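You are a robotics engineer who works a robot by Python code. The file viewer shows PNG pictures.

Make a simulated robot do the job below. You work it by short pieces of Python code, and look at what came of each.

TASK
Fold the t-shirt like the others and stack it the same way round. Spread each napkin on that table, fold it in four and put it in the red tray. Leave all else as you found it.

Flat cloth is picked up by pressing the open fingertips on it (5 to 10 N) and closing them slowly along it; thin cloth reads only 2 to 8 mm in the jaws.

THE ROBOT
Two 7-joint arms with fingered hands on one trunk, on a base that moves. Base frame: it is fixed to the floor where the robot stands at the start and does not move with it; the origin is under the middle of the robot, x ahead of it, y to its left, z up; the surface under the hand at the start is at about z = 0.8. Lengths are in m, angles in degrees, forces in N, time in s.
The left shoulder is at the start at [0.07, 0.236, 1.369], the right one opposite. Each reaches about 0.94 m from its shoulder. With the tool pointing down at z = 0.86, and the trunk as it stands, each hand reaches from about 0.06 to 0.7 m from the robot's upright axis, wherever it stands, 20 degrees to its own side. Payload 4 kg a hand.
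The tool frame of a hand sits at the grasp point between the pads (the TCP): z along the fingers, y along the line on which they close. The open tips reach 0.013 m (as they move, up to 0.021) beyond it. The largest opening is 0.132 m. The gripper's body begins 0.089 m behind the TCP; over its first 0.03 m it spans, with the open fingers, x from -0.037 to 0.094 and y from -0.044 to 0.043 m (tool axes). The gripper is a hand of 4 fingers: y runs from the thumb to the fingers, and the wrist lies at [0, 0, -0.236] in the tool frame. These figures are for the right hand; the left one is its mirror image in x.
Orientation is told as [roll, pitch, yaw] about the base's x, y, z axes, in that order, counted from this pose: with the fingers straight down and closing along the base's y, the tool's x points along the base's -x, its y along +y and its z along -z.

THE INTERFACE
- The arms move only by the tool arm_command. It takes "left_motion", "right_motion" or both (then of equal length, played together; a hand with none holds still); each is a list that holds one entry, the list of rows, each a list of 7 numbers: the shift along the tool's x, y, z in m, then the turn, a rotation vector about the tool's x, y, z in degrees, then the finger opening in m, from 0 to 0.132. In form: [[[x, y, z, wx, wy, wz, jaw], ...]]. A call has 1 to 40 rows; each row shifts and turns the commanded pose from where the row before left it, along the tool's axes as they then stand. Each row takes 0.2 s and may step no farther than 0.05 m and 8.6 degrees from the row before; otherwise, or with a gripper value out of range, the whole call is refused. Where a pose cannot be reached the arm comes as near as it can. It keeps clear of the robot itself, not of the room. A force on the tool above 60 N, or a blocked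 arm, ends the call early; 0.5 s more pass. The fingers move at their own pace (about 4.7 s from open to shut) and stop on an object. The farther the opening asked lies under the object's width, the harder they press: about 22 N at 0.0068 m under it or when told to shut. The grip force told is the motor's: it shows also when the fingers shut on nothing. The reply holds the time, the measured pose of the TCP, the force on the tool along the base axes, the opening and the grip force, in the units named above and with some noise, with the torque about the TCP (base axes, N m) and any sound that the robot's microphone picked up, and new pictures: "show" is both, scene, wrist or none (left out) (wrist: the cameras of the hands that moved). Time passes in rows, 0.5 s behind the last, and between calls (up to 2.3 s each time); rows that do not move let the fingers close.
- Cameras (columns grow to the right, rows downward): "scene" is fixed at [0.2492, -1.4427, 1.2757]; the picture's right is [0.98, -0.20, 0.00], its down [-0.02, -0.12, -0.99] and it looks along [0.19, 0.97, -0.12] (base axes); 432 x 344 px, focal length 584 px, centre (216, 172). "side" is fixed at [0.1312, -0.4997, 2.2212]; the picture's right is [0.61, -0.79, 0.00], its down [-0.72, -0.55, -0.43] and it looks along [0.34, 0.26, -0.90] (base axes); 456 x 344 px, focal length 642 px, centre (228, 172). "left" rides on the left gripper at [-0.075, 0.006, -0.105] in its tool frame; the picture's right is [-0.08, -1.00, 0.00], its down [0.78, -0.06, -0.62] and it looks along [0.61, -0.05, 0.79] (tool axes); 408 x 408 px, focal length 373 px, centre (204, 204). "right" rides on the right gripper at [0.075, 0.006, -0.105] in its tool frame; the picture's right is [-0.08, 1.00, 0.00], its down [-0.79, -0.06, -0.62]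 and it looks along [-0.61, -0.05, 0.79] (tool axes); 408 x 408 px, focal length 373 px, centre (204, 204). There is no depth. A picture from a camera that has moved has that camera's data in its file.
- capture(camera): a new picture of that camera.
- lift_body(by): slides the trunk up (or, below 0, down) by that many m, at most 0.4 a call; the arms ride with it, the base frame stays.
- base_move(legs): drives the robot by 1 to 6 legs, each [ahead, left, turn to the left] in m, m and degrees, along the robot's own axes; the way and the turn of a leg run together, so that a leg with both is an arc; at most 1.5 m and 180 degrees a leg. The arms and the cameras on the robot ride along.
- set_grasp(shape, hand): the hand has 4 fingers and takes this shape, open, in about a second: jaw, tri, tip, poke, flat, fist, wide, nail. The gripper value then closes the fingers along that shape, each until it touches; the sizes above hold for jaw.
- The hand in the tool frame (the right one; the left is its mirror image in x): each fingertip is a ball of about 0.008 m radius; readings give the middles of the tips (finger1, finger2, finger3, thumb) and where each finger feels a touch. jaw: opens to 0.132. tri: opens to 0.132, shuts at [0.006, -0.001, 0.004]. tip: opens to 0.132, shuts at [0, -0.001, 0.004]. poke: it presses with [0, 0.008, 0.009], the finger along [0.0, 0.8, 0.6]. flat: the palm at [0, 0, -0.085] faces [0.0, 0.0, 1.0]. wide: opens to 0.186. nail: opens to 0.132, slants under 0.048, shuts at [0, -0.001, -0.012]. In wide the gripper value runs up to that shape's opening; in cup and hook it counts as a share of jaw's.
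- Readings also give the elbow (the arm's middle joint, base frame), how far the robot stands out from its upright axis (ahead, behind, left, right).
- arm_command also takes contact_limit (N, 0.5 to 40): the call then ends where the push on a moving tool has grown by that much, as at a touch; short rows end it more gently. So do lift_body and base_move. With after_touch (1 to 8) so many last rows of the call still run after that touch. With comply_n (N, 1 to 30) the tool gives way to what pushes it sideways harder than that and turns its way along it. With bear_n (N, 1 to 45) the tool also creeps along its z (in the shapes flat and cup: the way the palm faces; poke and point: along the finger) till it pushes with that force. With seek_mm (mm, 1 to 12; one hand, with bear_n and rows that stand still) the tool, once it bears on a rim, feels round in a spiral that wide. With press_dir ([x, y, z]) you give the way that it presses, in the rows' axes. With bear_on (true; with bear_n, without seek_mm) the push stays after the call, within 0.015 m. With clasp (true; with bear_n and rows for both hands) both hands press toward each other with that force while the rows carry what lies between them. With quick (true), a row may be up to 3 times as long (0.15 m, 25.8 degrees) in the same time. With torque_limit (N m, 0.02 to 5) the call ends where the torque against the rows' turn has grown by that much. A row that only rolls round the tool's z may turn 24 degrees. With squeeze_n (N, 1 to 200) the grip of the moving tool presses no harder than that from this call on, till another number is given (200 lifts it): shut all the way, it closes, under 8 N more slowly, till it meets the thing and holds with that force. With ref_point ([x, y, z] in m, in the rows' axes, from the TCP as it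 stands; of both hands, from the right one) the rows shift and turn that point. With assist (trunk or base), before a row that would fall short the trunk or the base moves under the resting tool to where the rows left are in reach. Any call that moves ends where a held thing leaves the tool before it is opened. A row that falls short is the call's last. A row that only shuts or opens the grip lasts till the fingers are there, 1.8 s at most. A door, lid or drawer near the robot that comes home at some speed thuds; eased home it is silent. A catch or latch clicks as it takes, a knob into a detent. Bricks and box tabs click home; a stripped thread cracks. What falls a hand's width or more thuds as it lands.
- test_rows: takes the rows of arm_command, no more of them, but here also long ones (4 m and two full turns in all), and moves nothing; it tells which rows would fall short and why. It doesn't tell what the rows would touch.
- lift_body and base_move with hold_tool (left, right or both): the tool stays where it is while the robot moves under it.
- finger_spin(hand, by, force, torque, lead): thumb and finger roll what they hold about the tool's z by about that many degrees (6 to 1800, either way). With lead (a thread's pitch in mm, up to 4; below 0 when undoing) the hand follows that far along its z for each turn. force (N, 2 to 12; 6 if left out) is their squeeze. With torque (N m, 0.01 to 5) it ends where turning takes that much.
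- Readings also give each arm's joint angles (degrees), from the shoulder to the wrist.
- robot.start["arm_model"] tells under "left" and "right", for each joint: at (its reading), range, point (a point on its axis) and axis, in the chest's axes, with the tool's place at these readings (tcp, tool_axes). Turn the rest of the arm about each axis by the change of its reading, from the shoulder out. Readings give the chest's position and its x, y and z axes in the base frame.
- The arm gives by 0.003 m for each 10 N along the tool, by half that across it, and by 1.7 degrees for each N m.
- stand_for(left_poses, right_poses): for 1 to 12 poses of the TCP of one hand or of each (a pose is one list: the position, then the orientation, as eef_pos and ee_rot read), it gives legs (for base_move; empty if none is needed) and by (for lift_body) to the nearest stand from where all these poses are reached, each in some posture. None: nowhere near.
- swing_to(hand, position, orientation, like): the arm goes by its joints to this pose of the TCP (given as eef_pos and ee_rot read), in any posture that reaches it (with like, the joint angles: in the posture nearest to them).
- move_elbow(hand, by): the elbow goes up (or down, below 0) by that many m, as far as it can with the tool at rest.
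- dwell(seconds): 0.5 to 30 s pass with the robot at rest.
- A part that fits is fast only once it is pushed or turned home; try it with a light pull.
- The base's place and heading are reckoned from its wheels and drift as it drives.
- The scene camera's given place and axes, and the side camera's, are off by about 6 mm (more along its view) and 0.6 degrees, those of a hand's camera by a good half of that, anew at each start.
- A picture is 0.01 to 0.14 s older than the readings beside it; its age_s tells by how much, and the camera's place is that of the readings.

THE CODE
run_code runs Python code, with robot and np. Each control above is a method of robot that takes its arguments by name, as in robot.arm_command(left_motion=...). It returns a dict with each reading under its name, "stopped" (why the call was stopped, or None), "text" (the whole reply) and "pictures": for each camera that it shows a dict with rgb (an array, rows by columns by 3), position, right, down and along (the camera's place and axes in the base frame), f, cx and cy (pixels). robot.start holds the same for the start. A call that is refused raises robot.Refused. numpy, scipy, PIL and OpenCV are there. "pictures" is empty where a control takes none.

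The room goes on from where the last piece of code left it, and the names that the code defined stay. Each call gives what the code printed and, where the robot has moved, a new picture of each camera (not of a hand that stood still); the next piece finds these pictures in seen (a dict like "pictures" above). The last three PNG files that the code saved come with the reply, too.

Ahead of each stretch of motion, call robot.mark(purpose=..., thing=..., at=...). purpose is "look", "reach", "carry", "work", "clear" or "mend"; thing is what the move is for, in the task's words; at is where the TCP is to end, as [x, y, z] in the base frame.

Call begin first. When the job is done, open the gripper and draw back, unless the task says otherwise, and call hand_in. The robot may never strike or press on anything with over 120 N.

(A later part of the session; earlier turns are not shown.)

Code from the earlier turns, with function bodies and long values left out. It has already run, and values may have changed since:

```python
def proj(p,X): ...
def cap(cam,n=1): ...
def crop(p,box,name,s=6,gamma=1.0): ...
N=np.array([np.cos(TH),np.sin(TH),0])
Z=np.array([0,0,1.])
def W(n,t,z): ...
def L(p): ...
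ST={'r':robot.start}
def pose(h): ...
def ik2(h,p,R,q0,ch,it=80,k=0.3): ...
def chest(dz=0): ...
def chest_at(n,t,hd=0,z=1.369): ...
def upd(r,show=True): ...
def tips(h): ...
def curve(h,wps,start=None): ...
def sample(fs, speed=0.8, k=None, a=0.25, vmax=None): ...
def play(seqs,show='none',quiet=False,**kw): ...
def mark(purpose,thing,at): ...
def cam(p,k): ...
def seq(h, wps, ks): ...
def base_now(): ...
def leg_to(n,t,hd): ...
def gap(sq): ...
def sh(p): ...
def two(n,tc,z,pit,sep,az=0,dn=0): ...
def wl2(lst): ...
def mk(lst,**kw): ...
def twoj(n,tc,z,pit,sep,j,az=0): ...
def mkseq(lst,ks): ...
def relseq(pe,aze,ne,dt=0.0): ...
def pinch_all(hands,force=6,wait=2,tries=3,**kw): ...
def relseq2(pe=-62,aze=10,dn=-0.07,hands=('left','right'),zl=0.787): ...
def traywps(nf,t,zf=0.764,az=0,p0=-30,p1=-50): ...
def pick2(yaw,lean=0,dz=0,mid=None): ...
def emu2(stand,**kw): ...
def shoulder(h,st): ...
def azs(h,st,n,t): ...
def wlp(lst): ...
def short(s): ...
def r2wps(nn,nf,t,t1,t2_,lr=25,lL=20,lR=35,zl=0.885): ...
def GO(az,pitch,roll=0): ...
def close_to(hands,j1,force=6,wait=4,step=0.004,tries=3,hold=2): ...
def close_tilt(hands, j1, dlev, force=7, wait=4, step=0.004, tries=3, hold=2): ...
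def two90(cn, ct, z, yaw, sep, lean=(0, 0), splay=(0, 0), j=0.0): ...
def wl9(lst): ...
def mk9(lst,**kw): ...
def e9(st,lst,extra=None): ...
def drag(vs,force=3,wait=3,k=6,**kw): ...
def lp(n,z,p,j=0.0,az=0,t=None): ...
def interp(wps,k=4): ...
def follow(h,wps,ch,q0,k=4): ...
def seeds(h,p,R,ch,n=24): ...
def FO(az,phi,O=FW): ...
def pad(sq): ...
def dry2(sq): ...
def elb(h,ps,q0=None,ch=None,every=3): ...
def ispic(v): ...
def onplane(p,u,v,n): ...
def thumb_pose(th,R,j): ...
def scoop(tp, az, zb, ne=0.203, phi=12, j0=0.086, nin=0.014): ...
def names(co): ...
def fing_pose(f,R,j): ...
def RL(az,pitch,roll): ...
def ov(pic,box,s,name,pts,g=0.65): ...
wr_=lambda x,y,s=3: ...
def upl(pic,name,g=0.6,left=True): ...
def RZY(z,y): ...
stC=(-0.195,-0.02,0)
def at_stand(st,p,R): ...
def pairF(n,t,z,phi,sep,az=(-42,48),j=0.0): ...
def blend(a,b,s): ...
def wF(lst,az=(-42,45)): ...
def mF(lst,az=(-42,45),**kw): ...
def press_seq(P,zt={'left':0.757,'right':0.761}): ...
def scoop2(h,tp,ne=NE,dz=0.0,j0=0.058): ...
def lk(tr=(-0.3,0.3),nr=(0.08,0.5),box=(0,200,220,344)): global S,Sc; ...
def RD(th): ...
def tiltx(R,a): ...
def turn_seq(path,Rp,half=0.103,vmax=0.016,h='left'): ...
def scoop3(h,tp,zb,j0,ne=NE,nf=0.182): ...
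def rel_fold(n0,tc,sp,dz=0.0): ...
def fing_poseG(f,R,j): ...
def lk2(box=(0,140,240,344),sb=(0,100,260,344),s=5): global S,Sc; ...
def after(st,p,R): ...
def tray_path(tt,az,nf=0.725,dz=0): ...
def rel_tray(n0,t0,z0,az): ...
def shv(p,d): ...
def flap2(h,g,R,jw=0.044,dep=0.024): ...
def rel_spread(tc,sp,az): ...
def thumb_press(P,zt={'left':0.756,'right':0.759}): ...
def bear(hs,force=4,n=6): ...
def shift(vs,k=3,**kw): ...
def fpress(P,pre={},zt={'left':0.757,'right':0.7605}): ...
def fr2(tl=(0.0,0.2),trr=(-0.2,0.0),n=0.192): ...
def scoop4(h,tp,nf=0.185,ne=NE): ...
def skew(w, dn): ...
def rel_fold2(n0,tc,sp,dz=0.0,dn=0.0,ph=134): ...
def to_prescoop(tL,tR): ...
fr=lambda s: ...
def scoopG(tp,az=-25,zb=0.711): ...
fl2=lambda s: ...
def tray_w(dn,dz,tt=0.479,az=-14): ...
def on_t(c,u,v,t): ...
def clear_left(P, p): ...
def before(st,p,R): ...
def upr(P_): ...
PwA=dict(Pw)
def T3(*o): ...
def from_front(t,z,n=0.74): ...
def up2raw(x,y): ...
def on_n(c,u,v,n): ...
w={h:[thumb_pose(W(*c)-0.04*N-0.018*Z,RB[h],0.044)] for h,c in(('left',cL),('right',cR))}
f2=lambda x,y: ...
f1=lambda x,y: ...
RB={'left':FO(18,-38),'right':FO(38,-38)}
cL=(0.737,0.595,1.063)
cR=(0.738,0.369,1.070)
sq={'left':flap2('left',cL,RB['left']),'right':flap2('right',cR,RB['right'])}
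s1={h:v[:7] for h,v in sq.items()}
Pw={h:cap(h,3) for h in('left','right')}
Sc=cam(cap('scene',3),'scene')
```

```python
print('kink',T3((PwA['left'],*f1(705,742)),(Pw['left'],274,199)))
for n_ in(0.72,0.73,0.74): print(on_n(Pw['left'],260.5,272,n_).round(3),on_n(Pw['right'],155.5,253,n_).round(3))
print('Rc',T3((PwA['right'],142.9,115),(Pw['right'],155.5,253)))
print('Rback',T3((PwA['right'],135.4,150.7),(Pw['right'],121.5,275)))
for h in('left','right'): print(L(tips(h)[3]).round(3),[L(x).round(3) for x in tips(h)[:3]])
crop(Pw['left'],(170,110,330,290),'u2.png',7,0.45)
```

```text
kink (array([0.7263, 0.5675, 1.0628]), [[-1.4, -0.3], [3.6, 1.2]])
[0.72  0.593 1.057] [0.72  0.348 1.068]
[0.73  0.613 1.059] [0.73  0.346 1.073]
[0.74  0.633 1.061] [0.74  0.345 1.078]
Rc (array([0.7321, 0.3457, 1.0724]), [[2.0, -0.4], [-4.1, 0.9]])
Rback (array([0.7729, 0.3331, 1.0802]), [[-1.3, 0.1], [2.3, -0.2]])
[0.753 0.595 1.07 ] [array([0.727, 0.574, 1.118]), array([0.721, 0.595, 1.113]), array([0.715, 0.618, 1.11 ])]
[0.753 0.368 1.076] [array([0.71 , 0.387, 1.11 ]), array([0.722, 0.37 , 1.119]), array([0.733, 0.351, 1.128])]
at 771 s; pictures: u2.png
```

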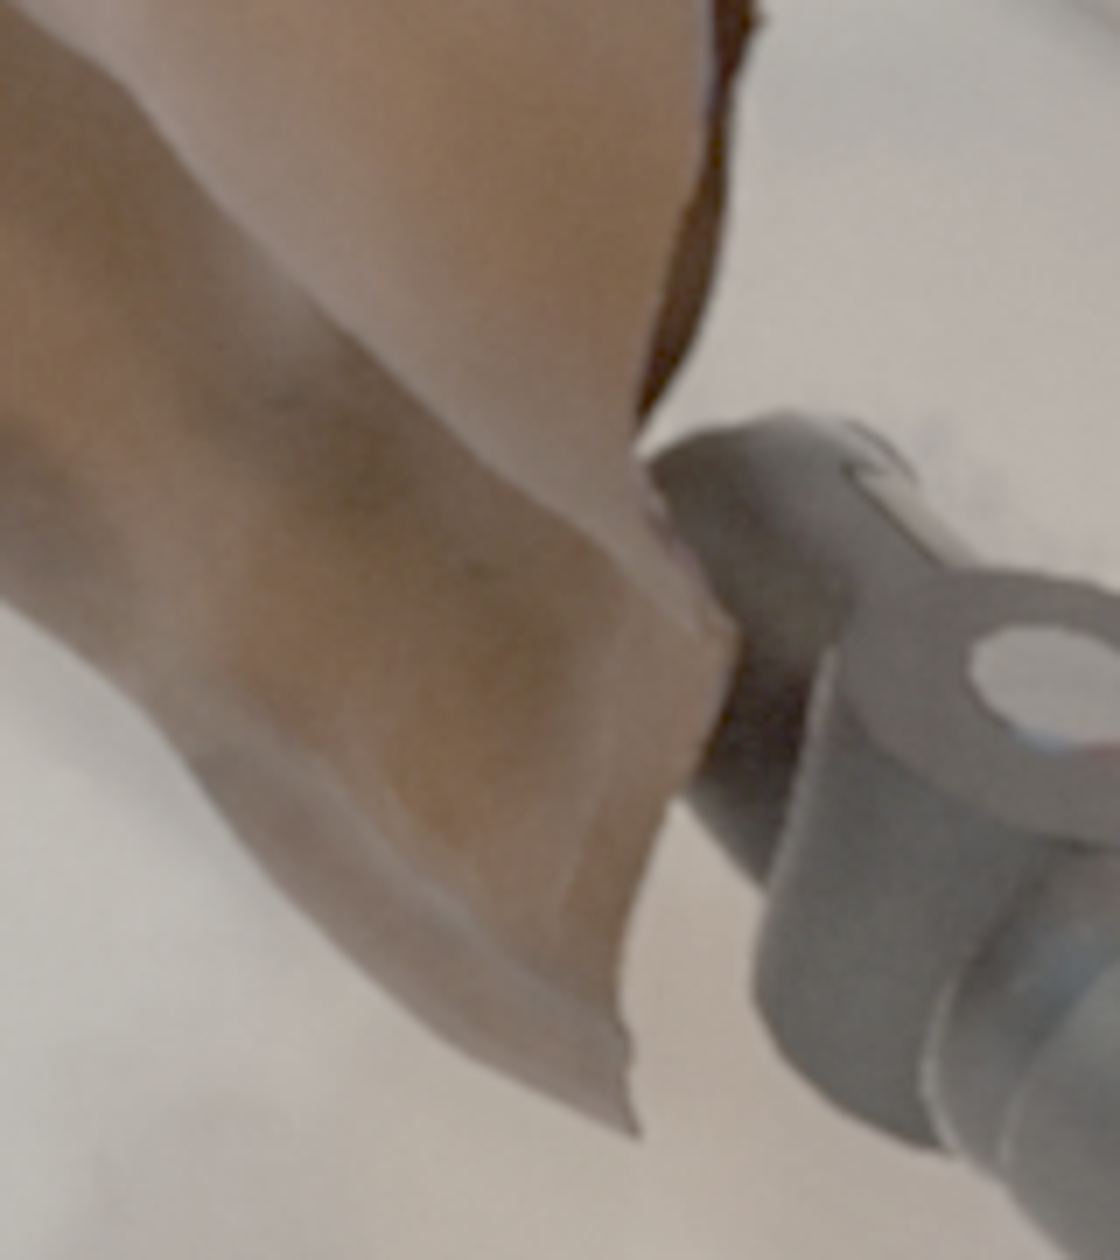

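```python
cL=(0.728,0.591,1.061);cR=(0.733,0.370,1.071)
sq={}
for h,g in(('left',cL),('right',cR)):
    c=W(*g);R=RB[h]
    sq[h]=seq(h,[(c+0.002*N+0.023*Z,R,0.016),(c+0.002*N+0.024*Z,R,0),(c+0.002*N+0.024*Z,R,0)],[4,3,5])
mark('reach','brown napkin',sq['left'][-1][0])
r=play(sq,squeeze_n=9)
Pw={h:cap(h,3) for h in('left','right')};upr(Pw)
Sc=cam(cap('scene',3),'scene');crop(Sc,(220,110,340,240),'scene_c.png',9,0.6)
```

```text
left ntz [0.7298 0.5904 1.0843] rpy [126.5, -10.8, -92.7] F [1.6, -1.8, -2.6] w 0.0033 gf 8.9 q [36, 11, -35, 46, 47, 33, 53]
right ntz [0.735  0.3706 1.0952] rpy [121.7, -22.4, -75.8] F [0.3, -4.2, -2.7] w 0.0036 gf 9.2 q [44, 8, -76, 60, 53, 10, 22]
clock 774.5 base [0.066, 0.0534, 2.0] chest z 1.3016
at 774 s; pictures: scene, right, left, side, pair.png, scene_c.png
```

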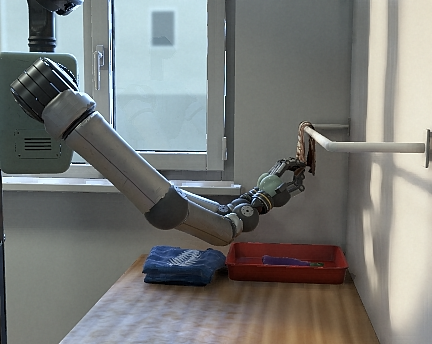

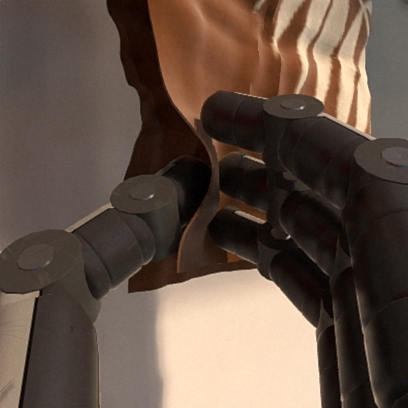

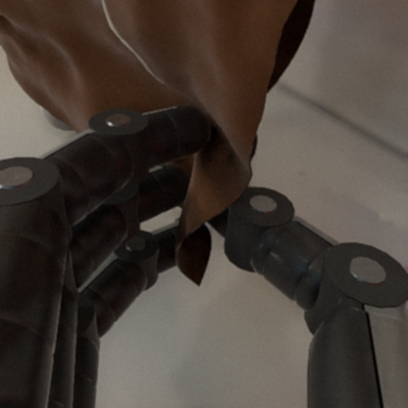

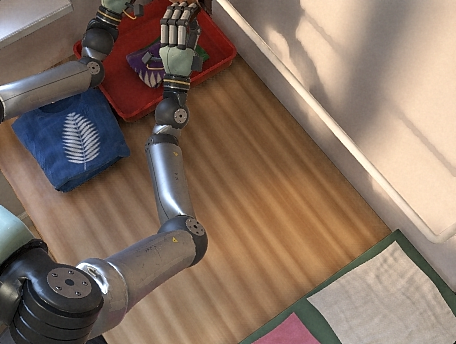

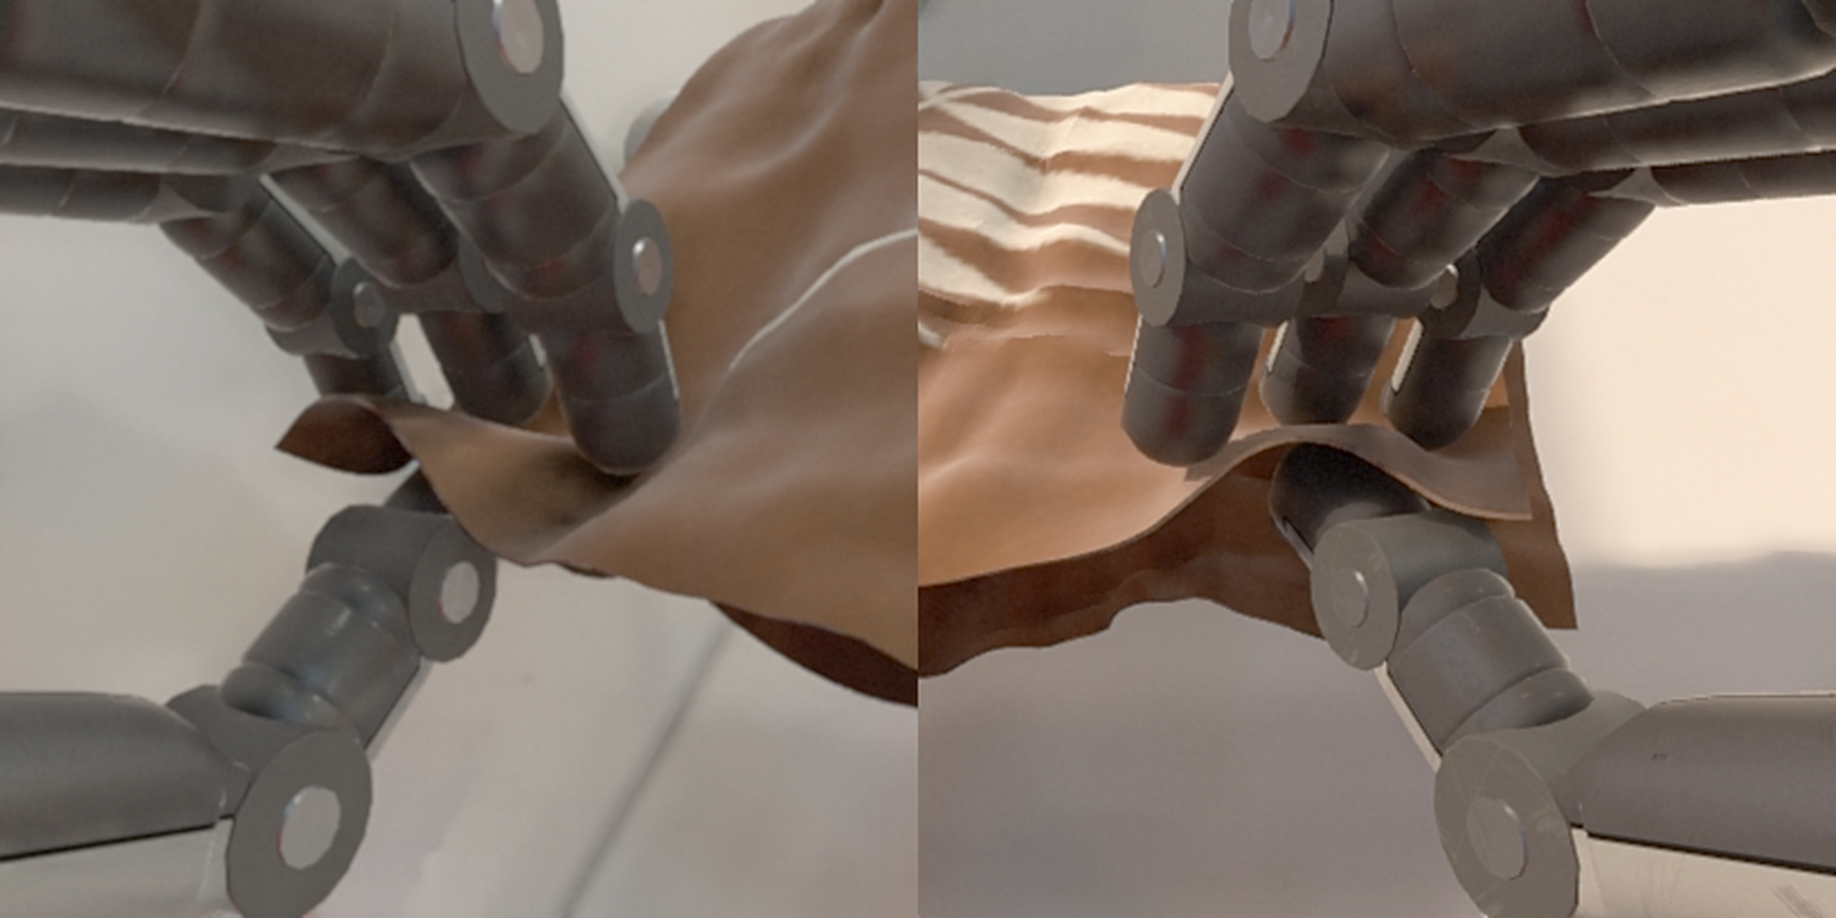

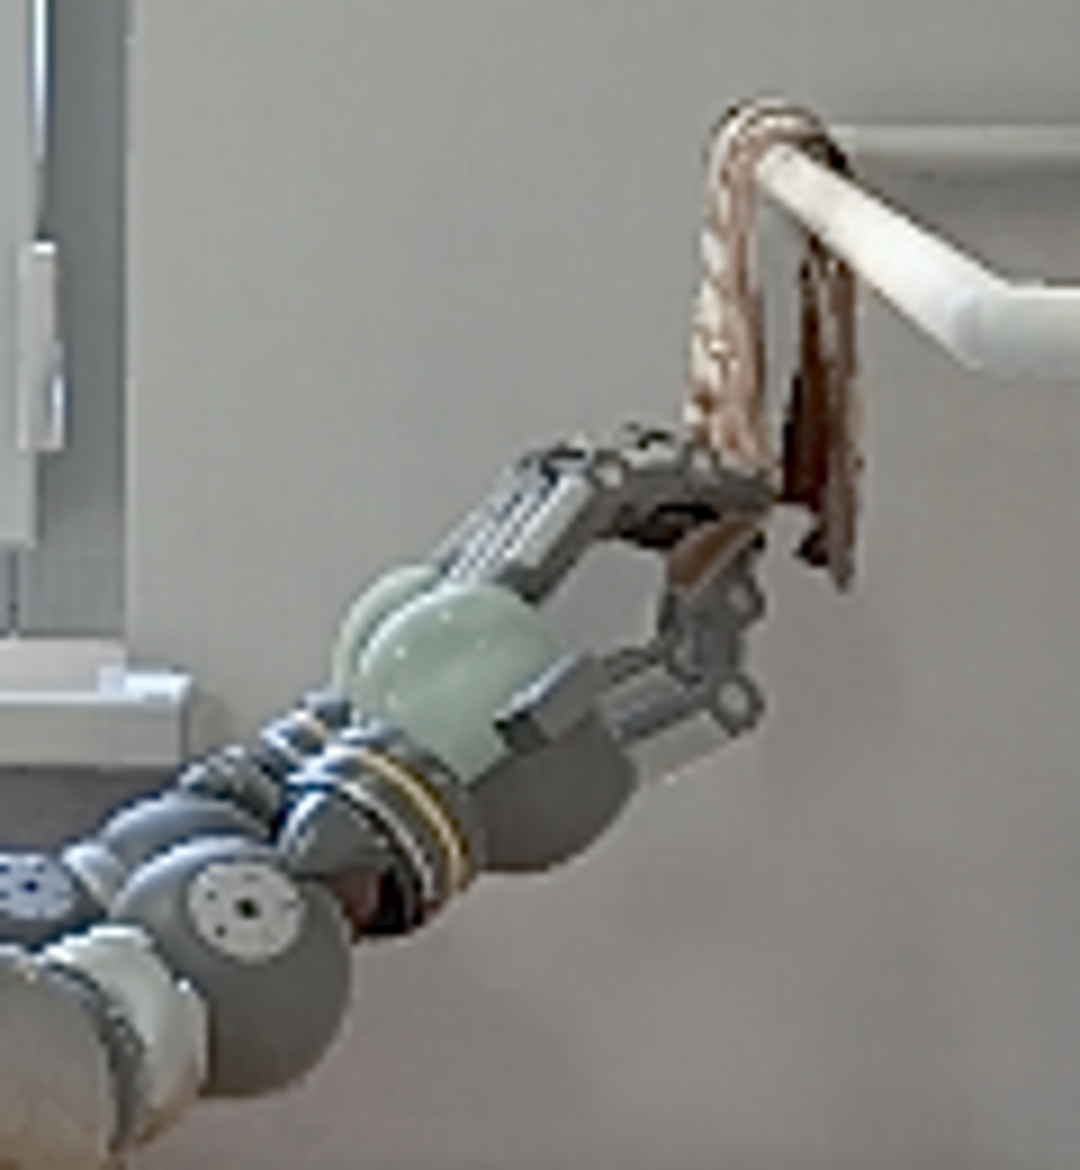

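```python
sp=0.238;tc=0.0
spread=[(0.52,tc,1.095,25,sp),(0.555,tc,1.045,36,sp),(0.50,tc,1.0,38,sp),(0.37,tc,0.895,42,sp),(0.242,tc,0.793,48,sp)]
wo={'left':[(W(0.70,0.575,1.115),FO(18,-36),0),(W(0.655,0.555,1.15),FO(18,-28),0)],'right':[(W(0.70,0.348,1.12),FO(38,-36),0),(W(0.655,0.321,1.15),FO(38,-28),0)]}
sq=sample({h:curve(h,wo[h])[0] for h in wo},vmax=0.02);dry2(sq)
q=np.array(ST['r']['left_joint angles']);ch=chest()
for p,R,_ in sq['left'][::2]+sq['left'][-1:]:
    q,e,P,mg=ik2('left',p,R,q,ch,it=14,k=0.05);print(q.round().astype(int),'elb',L(P[3]).round(3),L(P[5]).round(3))
qL=q
aft={h:after(stC,*wo[h][-1][:2]) for h in wo};print({h:L(aft[h][0]).round(3) for h in aft})
for az in[(0,30),(10,36),(-10,25)]:
    w=wF(spread,az);ps={}
    for h in w:
        f,_=curve(h,w[h],start=(*aft[h],0));ps[h]=[f(s) for s in np.linspace(0,1,25)[1:]]
    print(az,short(emu2(stC,**ps))[:500],gap(ps))
    elb('left',ps['left'],q0=qL,ch=chest_at(*stC,z=1.302),every=6)
```

```text
7 every row is in reach
left 
[ 35  12 -36  49  46  31  52] elb [0.224 0.442 1.035] [0.547 0.515 0.953]
[ 31  19 -40  66  47  20  48] elb [0.183 0.472 1.025] [0.519 0.502 0.982]
[ 26  27 -42  83  45   7  42] elb [0.142 0.505 1.026] [0.483 0.49  1.019]
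[ 24  32 -42  93  44   0  39] elb [0.117 0.523 1.03 ] [0.457 0.482 1.045]
[ 24  32 -42  93  44   0  39] elb [0.117 0.522 1.03 ] [0.457 0.482 1.045]
{'left': array([0.538, 0.238, 1.15 ]), 'right': array([0.461, 0.017, 1.15 ])}
(0, 30) every row is in reach 0.095
0 [ 23  33 -43  99  42  -8  35] 0.0 elb [0.01 0.39 1.03]
6 [ 28  28 -42 112  30 -55  24] 0.0 elb [0.04 0.36 1.03]
12 [ 26  13 -27 102   4 -73  26] 0.0 elb [0.05 0.28 1.01]
18 [ 14  33 -51 117  27 -70  33] 0.0 elb [-0.04  0.39  1.01]
23 [ 10  39 -75 118  53 -63  27] 0.0 elb [-0.07  0.41  1.02]
(10, 36) every row is in reach 0.096
0 [ 23  32 -43  98  43  -9  34] 0.0 elb [0.01 0.38 1.03]
6 [ 29  19 -45 109  52 -54   1] 0.0 elb [0.06 0.31 1.02]
12 [ 35  10 -45  94  56 -75  -8] 0.0 elb [0.09 0.26 1.03]
18 [ 44  30 -93 109  79 -85  14] 0.0 elb [0.09 0.36 1.07]
23 [  57   29 -131  113   63  -90   63] 0.0 elb [0.13 0.36 1.11]
(-10, 25) every row is in reach 0.096
0 [ 23  33 -42  99  41  -8  36] 0.0 elb [0.01 0.39 1.03]
6 [ 29  36 -39 114   9 -49  46] 0.0 elb [0.03 0.4  1.06]
12 [ 31  23 -24 100 -41 -60  69] 0.0 elb [0.07 0.34 1.04]
18 [ 10  38 -37 118 -13 -58  63] 0.0 elb [-0.06  0.41  1.02]
23 [ -3  44 -53 121  18 -52  47] 0.0 elb [-0.12  0.44  1.03]
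at 774 s; pictures: scene, side
```

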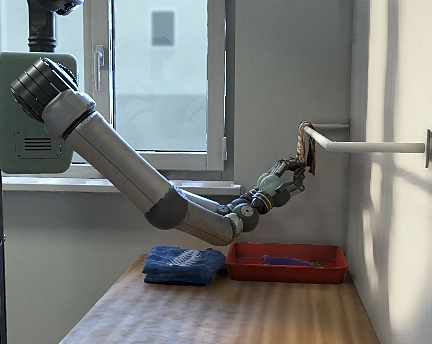

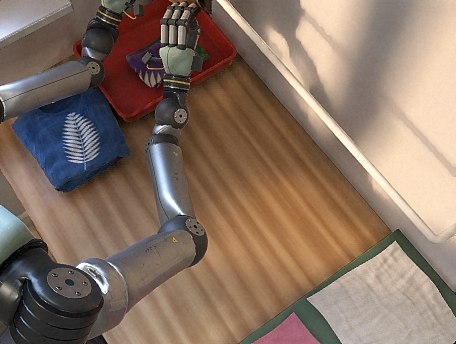

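```python
wo={'left':[(W(0.712,0.580,1.108),FO(18,-38),0),(W(0.688,0.563,1.138),FO(18,-36),0)],'right':[(W(0.714,0.353,1.113),FO(38,-38),0),(W(0.688,0.329,1.138),FO(38,-36),0)]}
sq=sample({h:curve(h,wo[h])[0] for h in wo},vmax=0.016)
mark('carry','brown napkin',wo['left'][-1][0])
r=play(sq);print(L(r['left_elbow']).round(3))
mark('carry','brown napkin',after(stC,*pose('left'))[0])
r=robot.base_move(legs=[leg_to(*stC)]);upd(r,True);print(base_now(),r['stopped'])
lk2(box=(100,100,370,300),sb=(60,0,340,260),s=4)
```

```text
left ntz [0.6889 0.5624 1.1389] rpy [124.5, -10.6, -92.3] F [2.2, -1.7, -2.5] w 0.0033 gf 9.0 q [29, 24, -43, 76, 49, 13, 46]
right ntz [0.6887 0.3284 1.1376] rpy [119.9, -21.1, -74.7] F [0.1, -4.0, -2.2] w 0.0003 gf 9.3 q [43, 20, -80, 86, 54, -2, 15]
clock 777.0 base [0.066, 0.0534, 2.0] chest z 1.3011
[0.166 0.489 1.028]
left ntz [0.5774 0.2149 1.1386] rpy [124.5, -10.6, -112.7] F [0.9, -2.3, -2.5] w 0.0033 gf 9.3 q [29, 24, -43, 76, 49, 13, 46]
right ntz [ 0.4955 -0.0041  1.1375] rpy [119.8, -21.1, -95.2] F [-0.7, -4.0, -2.7] w 0.0007 gf 8.9 q [43, 20, -80, 86, 54, -2, 15]
clock 779.5 base [-0.1927, 0.0393, -18.8] chest z 1.301
(np.float64(-0.19570346674770664), np.float64(-0.019440501612079688), np.float64(-1.6000000000000014)) None
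at 781 s; pictures: scene, right, left, side, side.png, scene_c.png, pair.png
```

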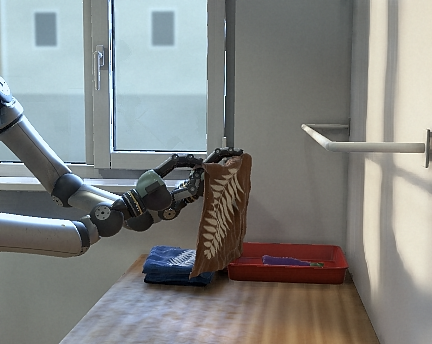

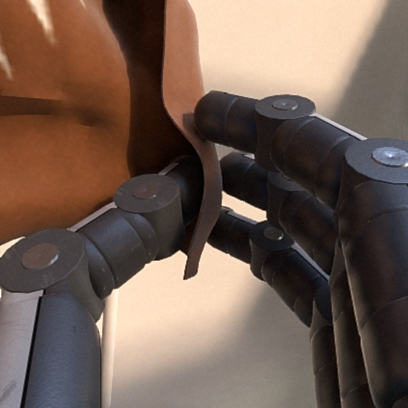

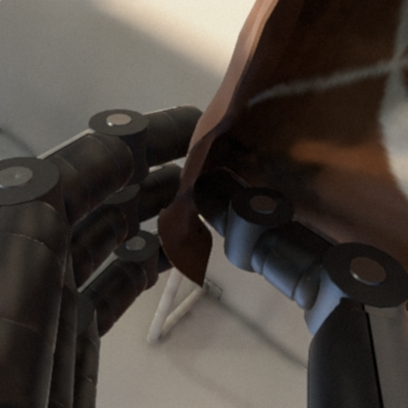

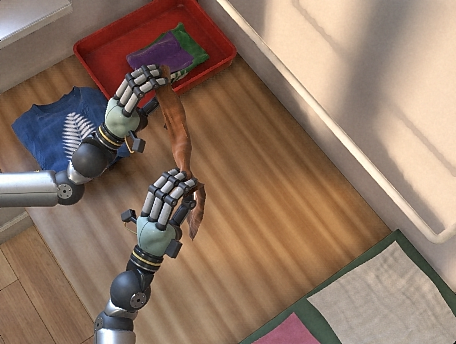

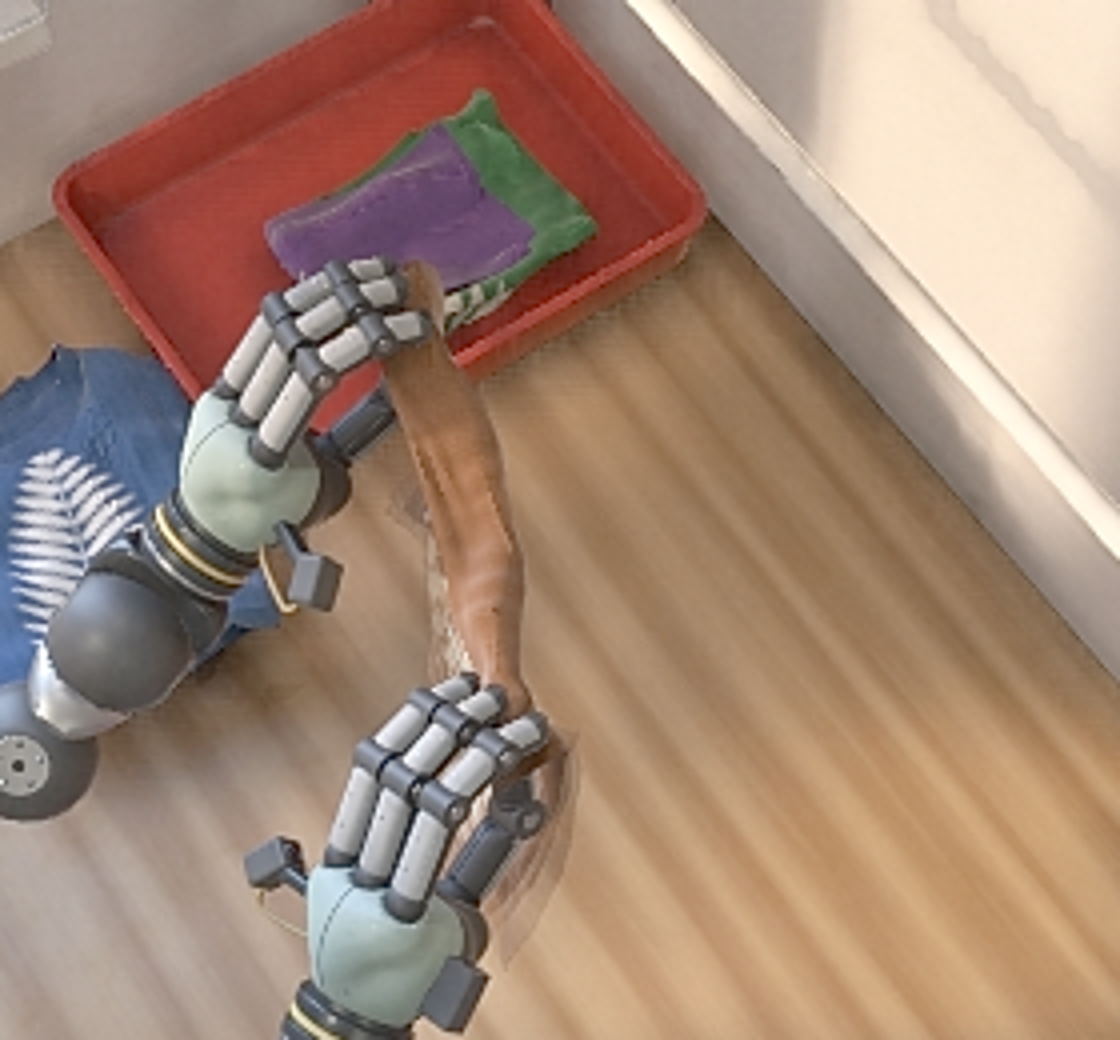

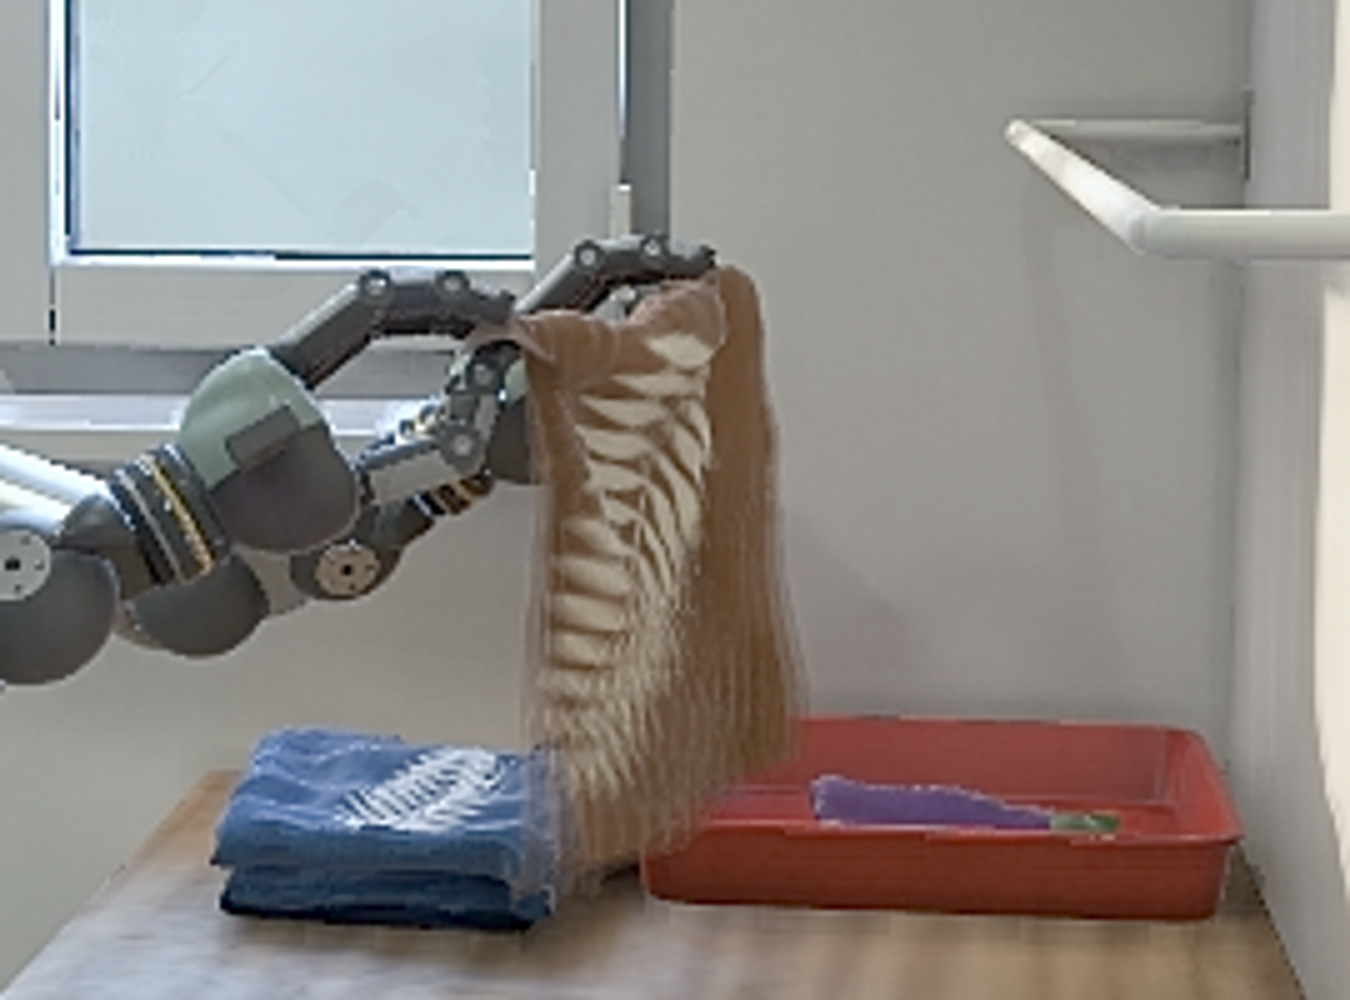

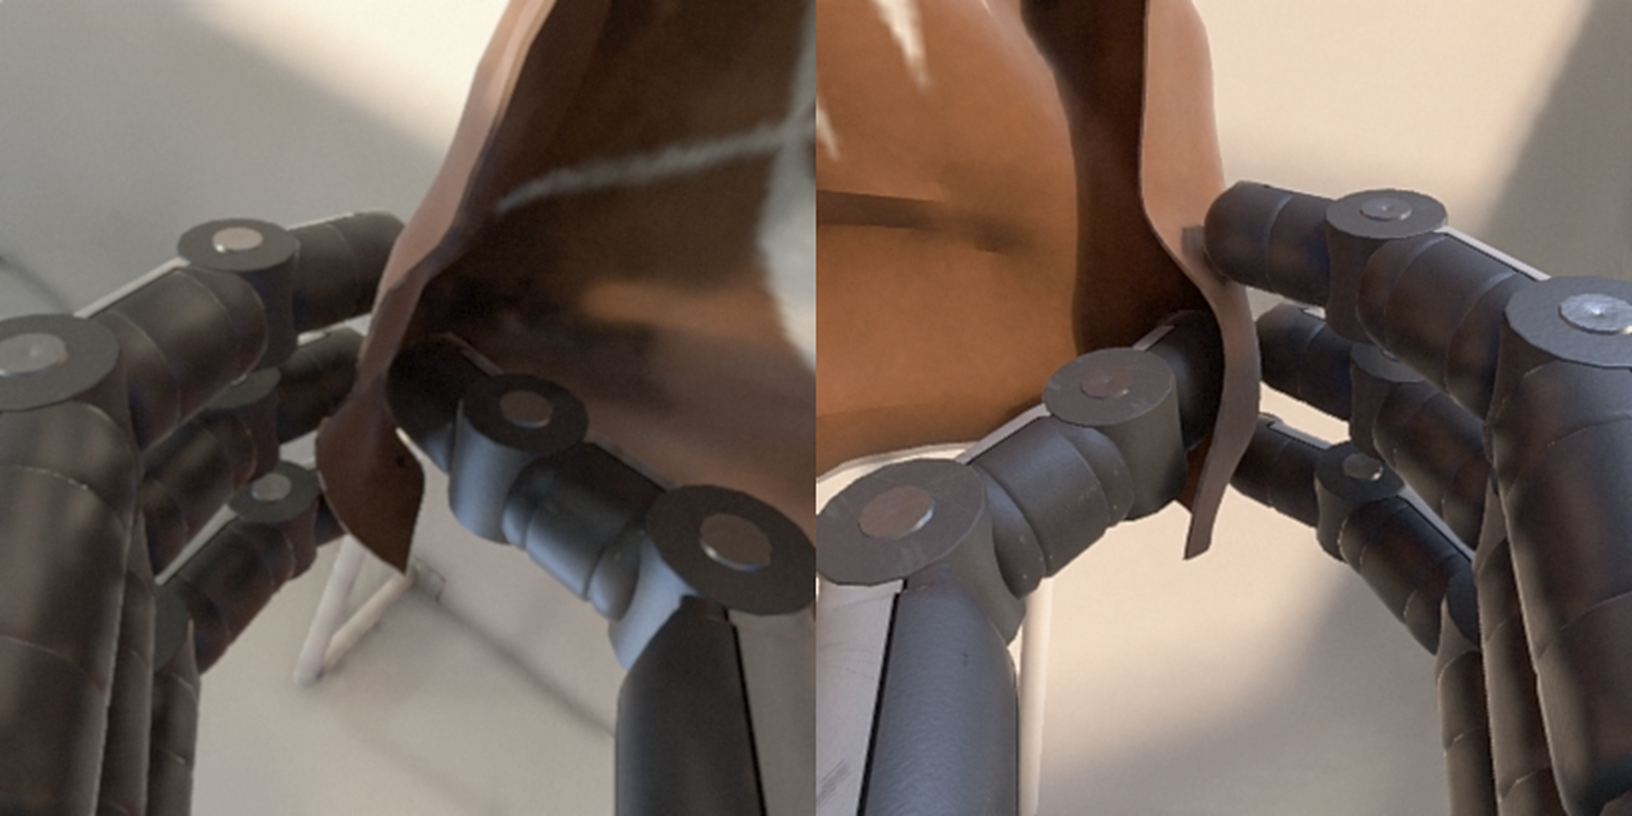

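```python
AZB=(0,30)
sq=mF([(0.525,0.03,1.12,0,0.237),(0.54,tc,1.085,28,sp),(0.555,tc,1.05,36,sp)],AZB,vmax=0.022)
mark('work','brown napkin',sq['left'][-1][0])
if dry2(sq): r=play(sq)
lk2(box=(100,130,370,344),sb=(60,60,340,300),s=4)
```

```text
14 every row is in reach
left 
left ntz [0.5553 0.1197 1.0498] rpy [53.9, 0.0, -107.3] F [0.6, -1.0, -1.9] w 0.003 gf 9.7 q [30, 11, -22, 100, 0, -74, 25]
right ntz [ 0.5553 -0.1185  1.0501] rpy [57.8, 17.2, -82.2] F [1.2, -2.3, -0.6] w 0.0007 gf 9.0 q [62, 40, -64, 90, -34, -19, 96]
clock 784.7 base [-0.1926, 0.0393, -18.8] chest z 1.3015
at 786 s; pictures: scene, right, left, side, side.png, scene_c.png, pair.png
```

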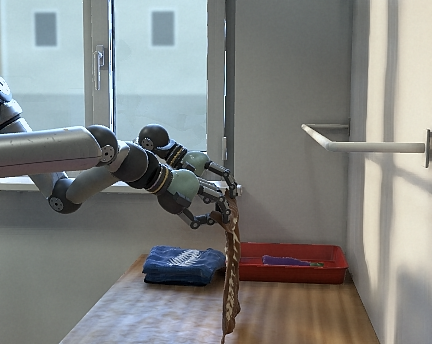

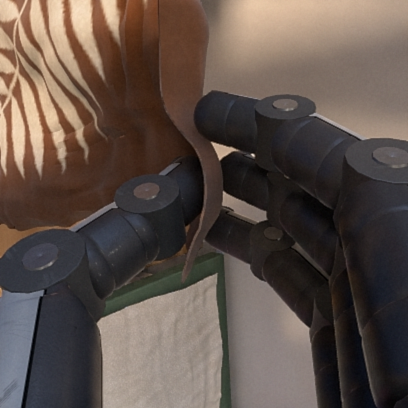

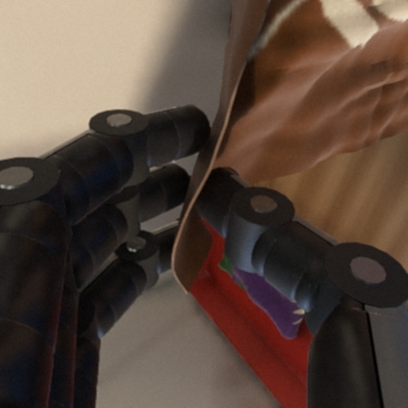

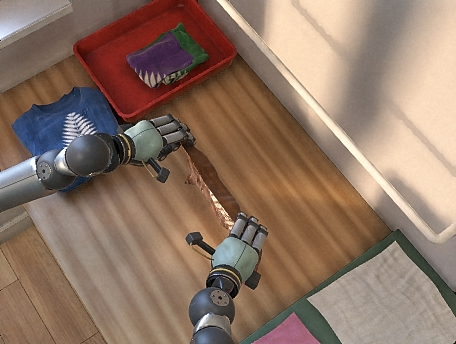

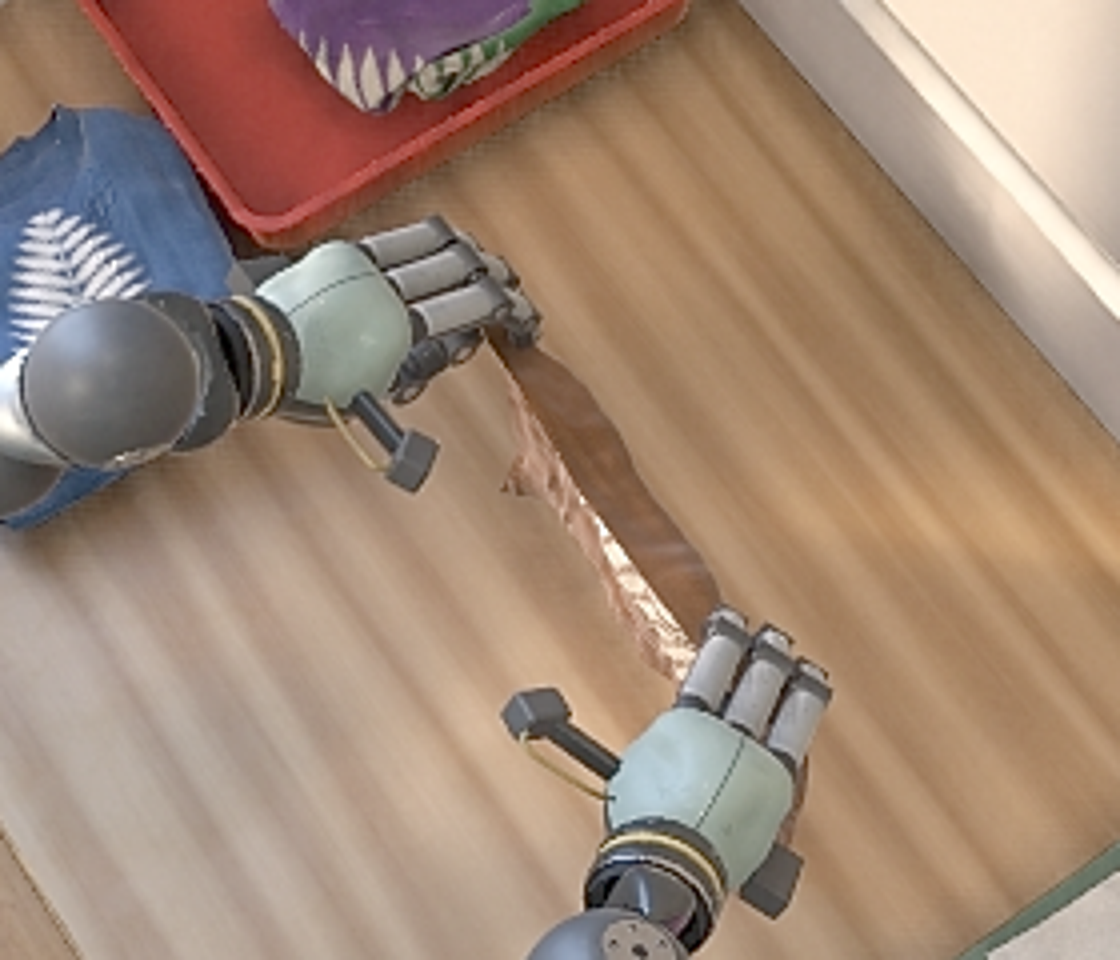

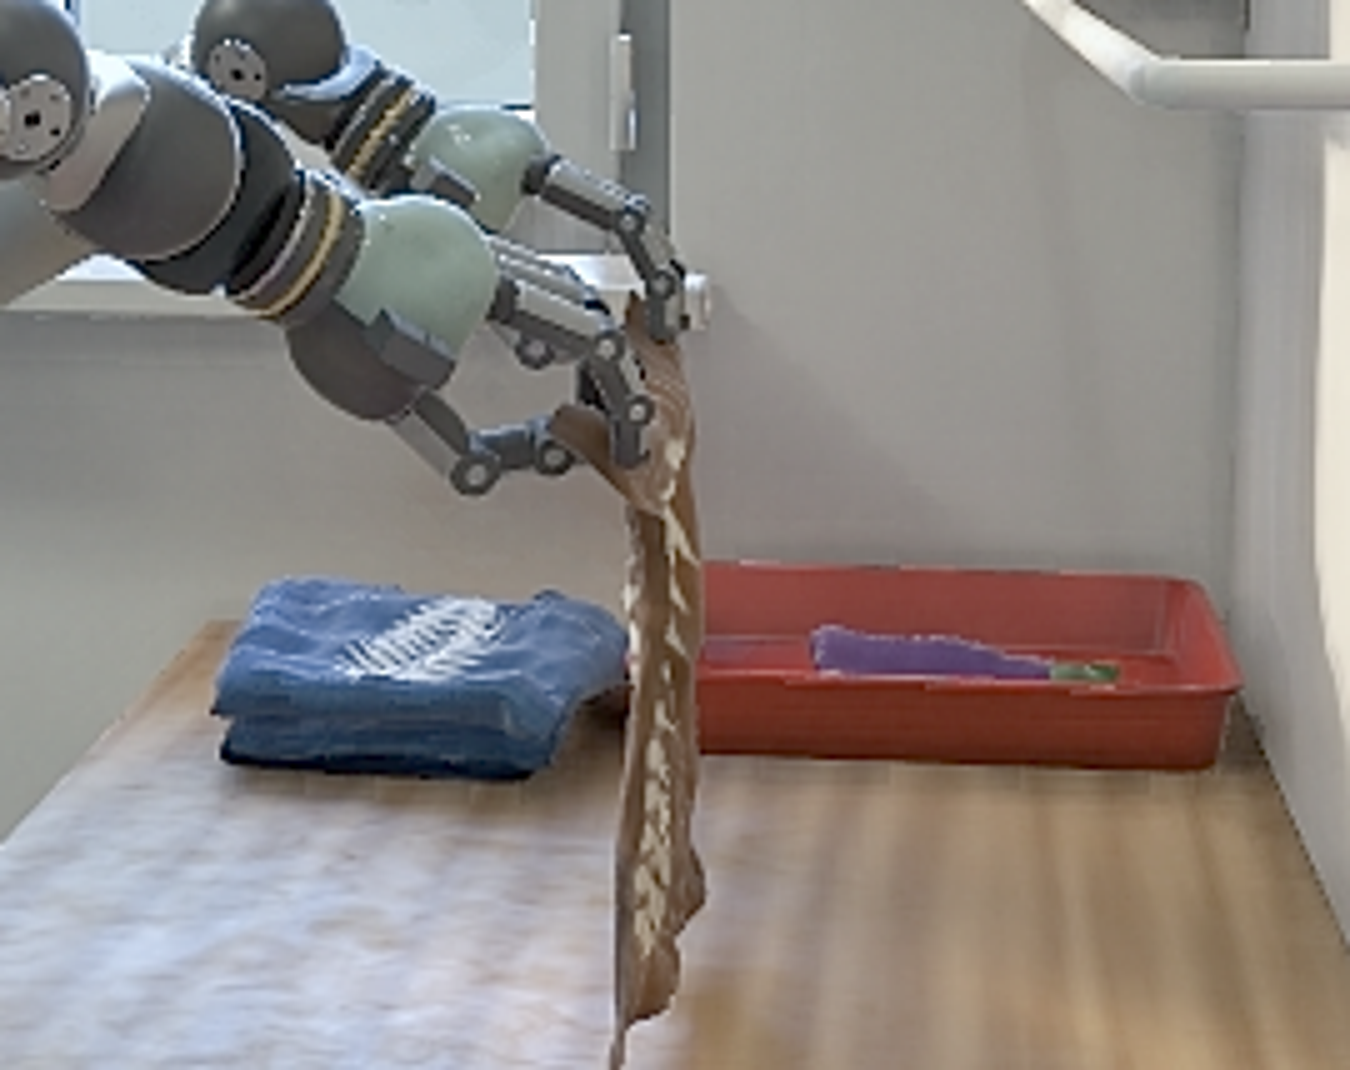

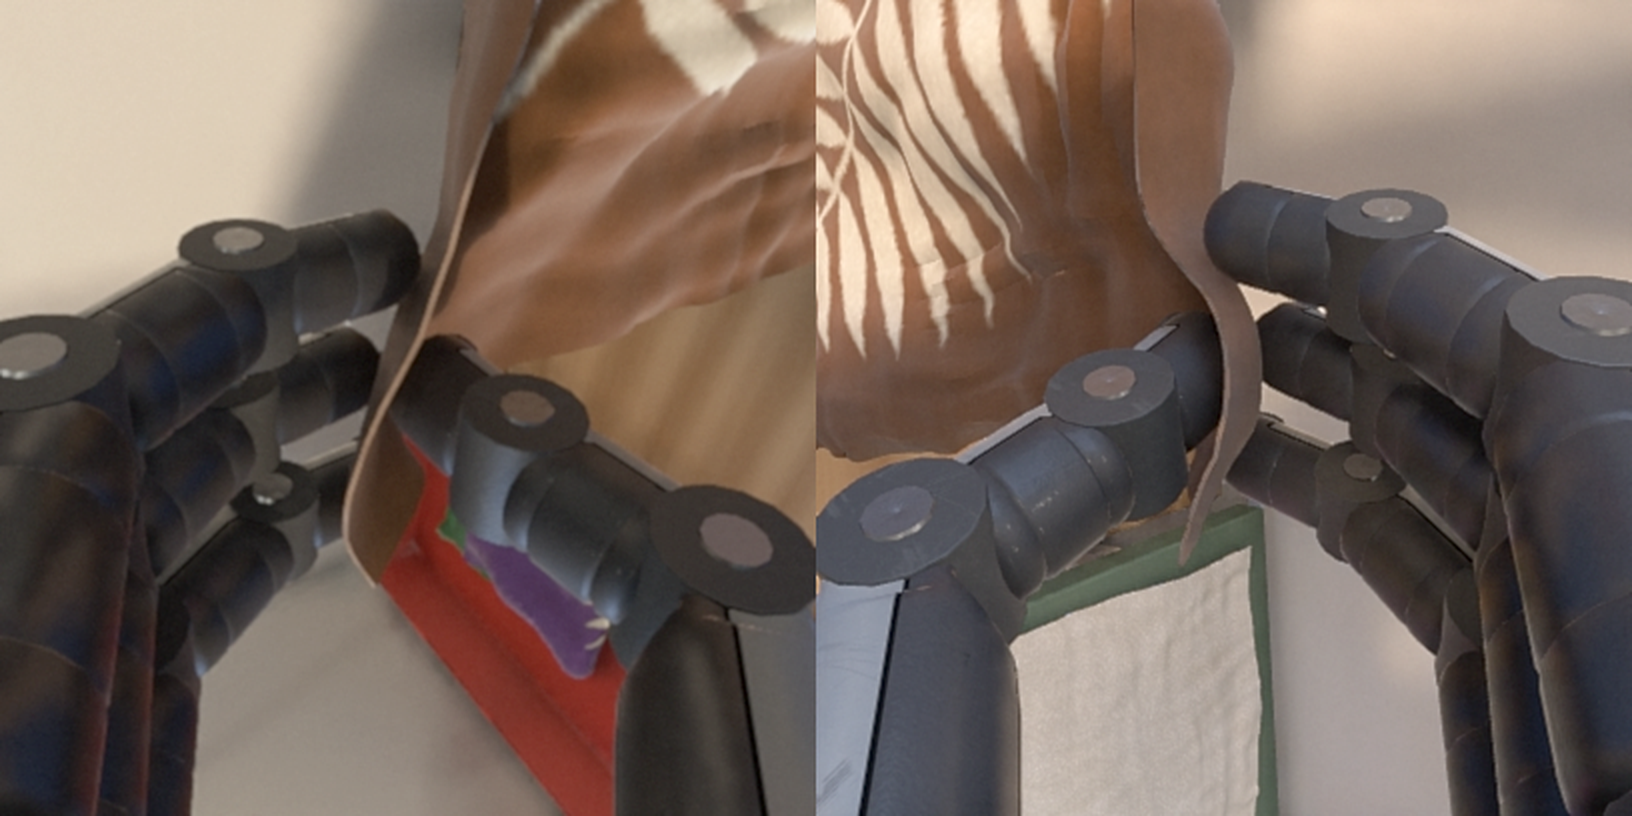

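```python
sq=mF([(0.50,tc,1.0,38,sp),(0.37,tc,0.895,42,sp),(0.242,tc,0.793,48,sp)],AZB,vmax=0.025)
mark('work','brown napkin',sq['left'][-1][0])
if dry2(sq): r=play(sq)
lk(tr=(-0.3,0.3),nr=(0.1,0.6),box=(0,200,260,344))
```

```text
20 every row is in reach
left 
left ntz [0.242  0.119  0.7929] rpy [41.9, -0.2, -107.3] F [0.5, -0.9, -1.6] w 0.003 gf 8.7 q [11, 41, -77, 119, 56, -63, 28]
right ntz [ 0.2422 -0.1188  0.7923] rpy [46.1, 21.9, -86.1] F [1.7, -1.8, -0.4] w 0.0 gf 8.6 q [25, 55, -82, 116, 6, -28, 77]
clock 789.9 base [-0.1926, 0.0393, -18.8] chest z 1.3
at 790 s; pictures: scene, right, left, side, o_side.png, scene_c.png, pair.png
```

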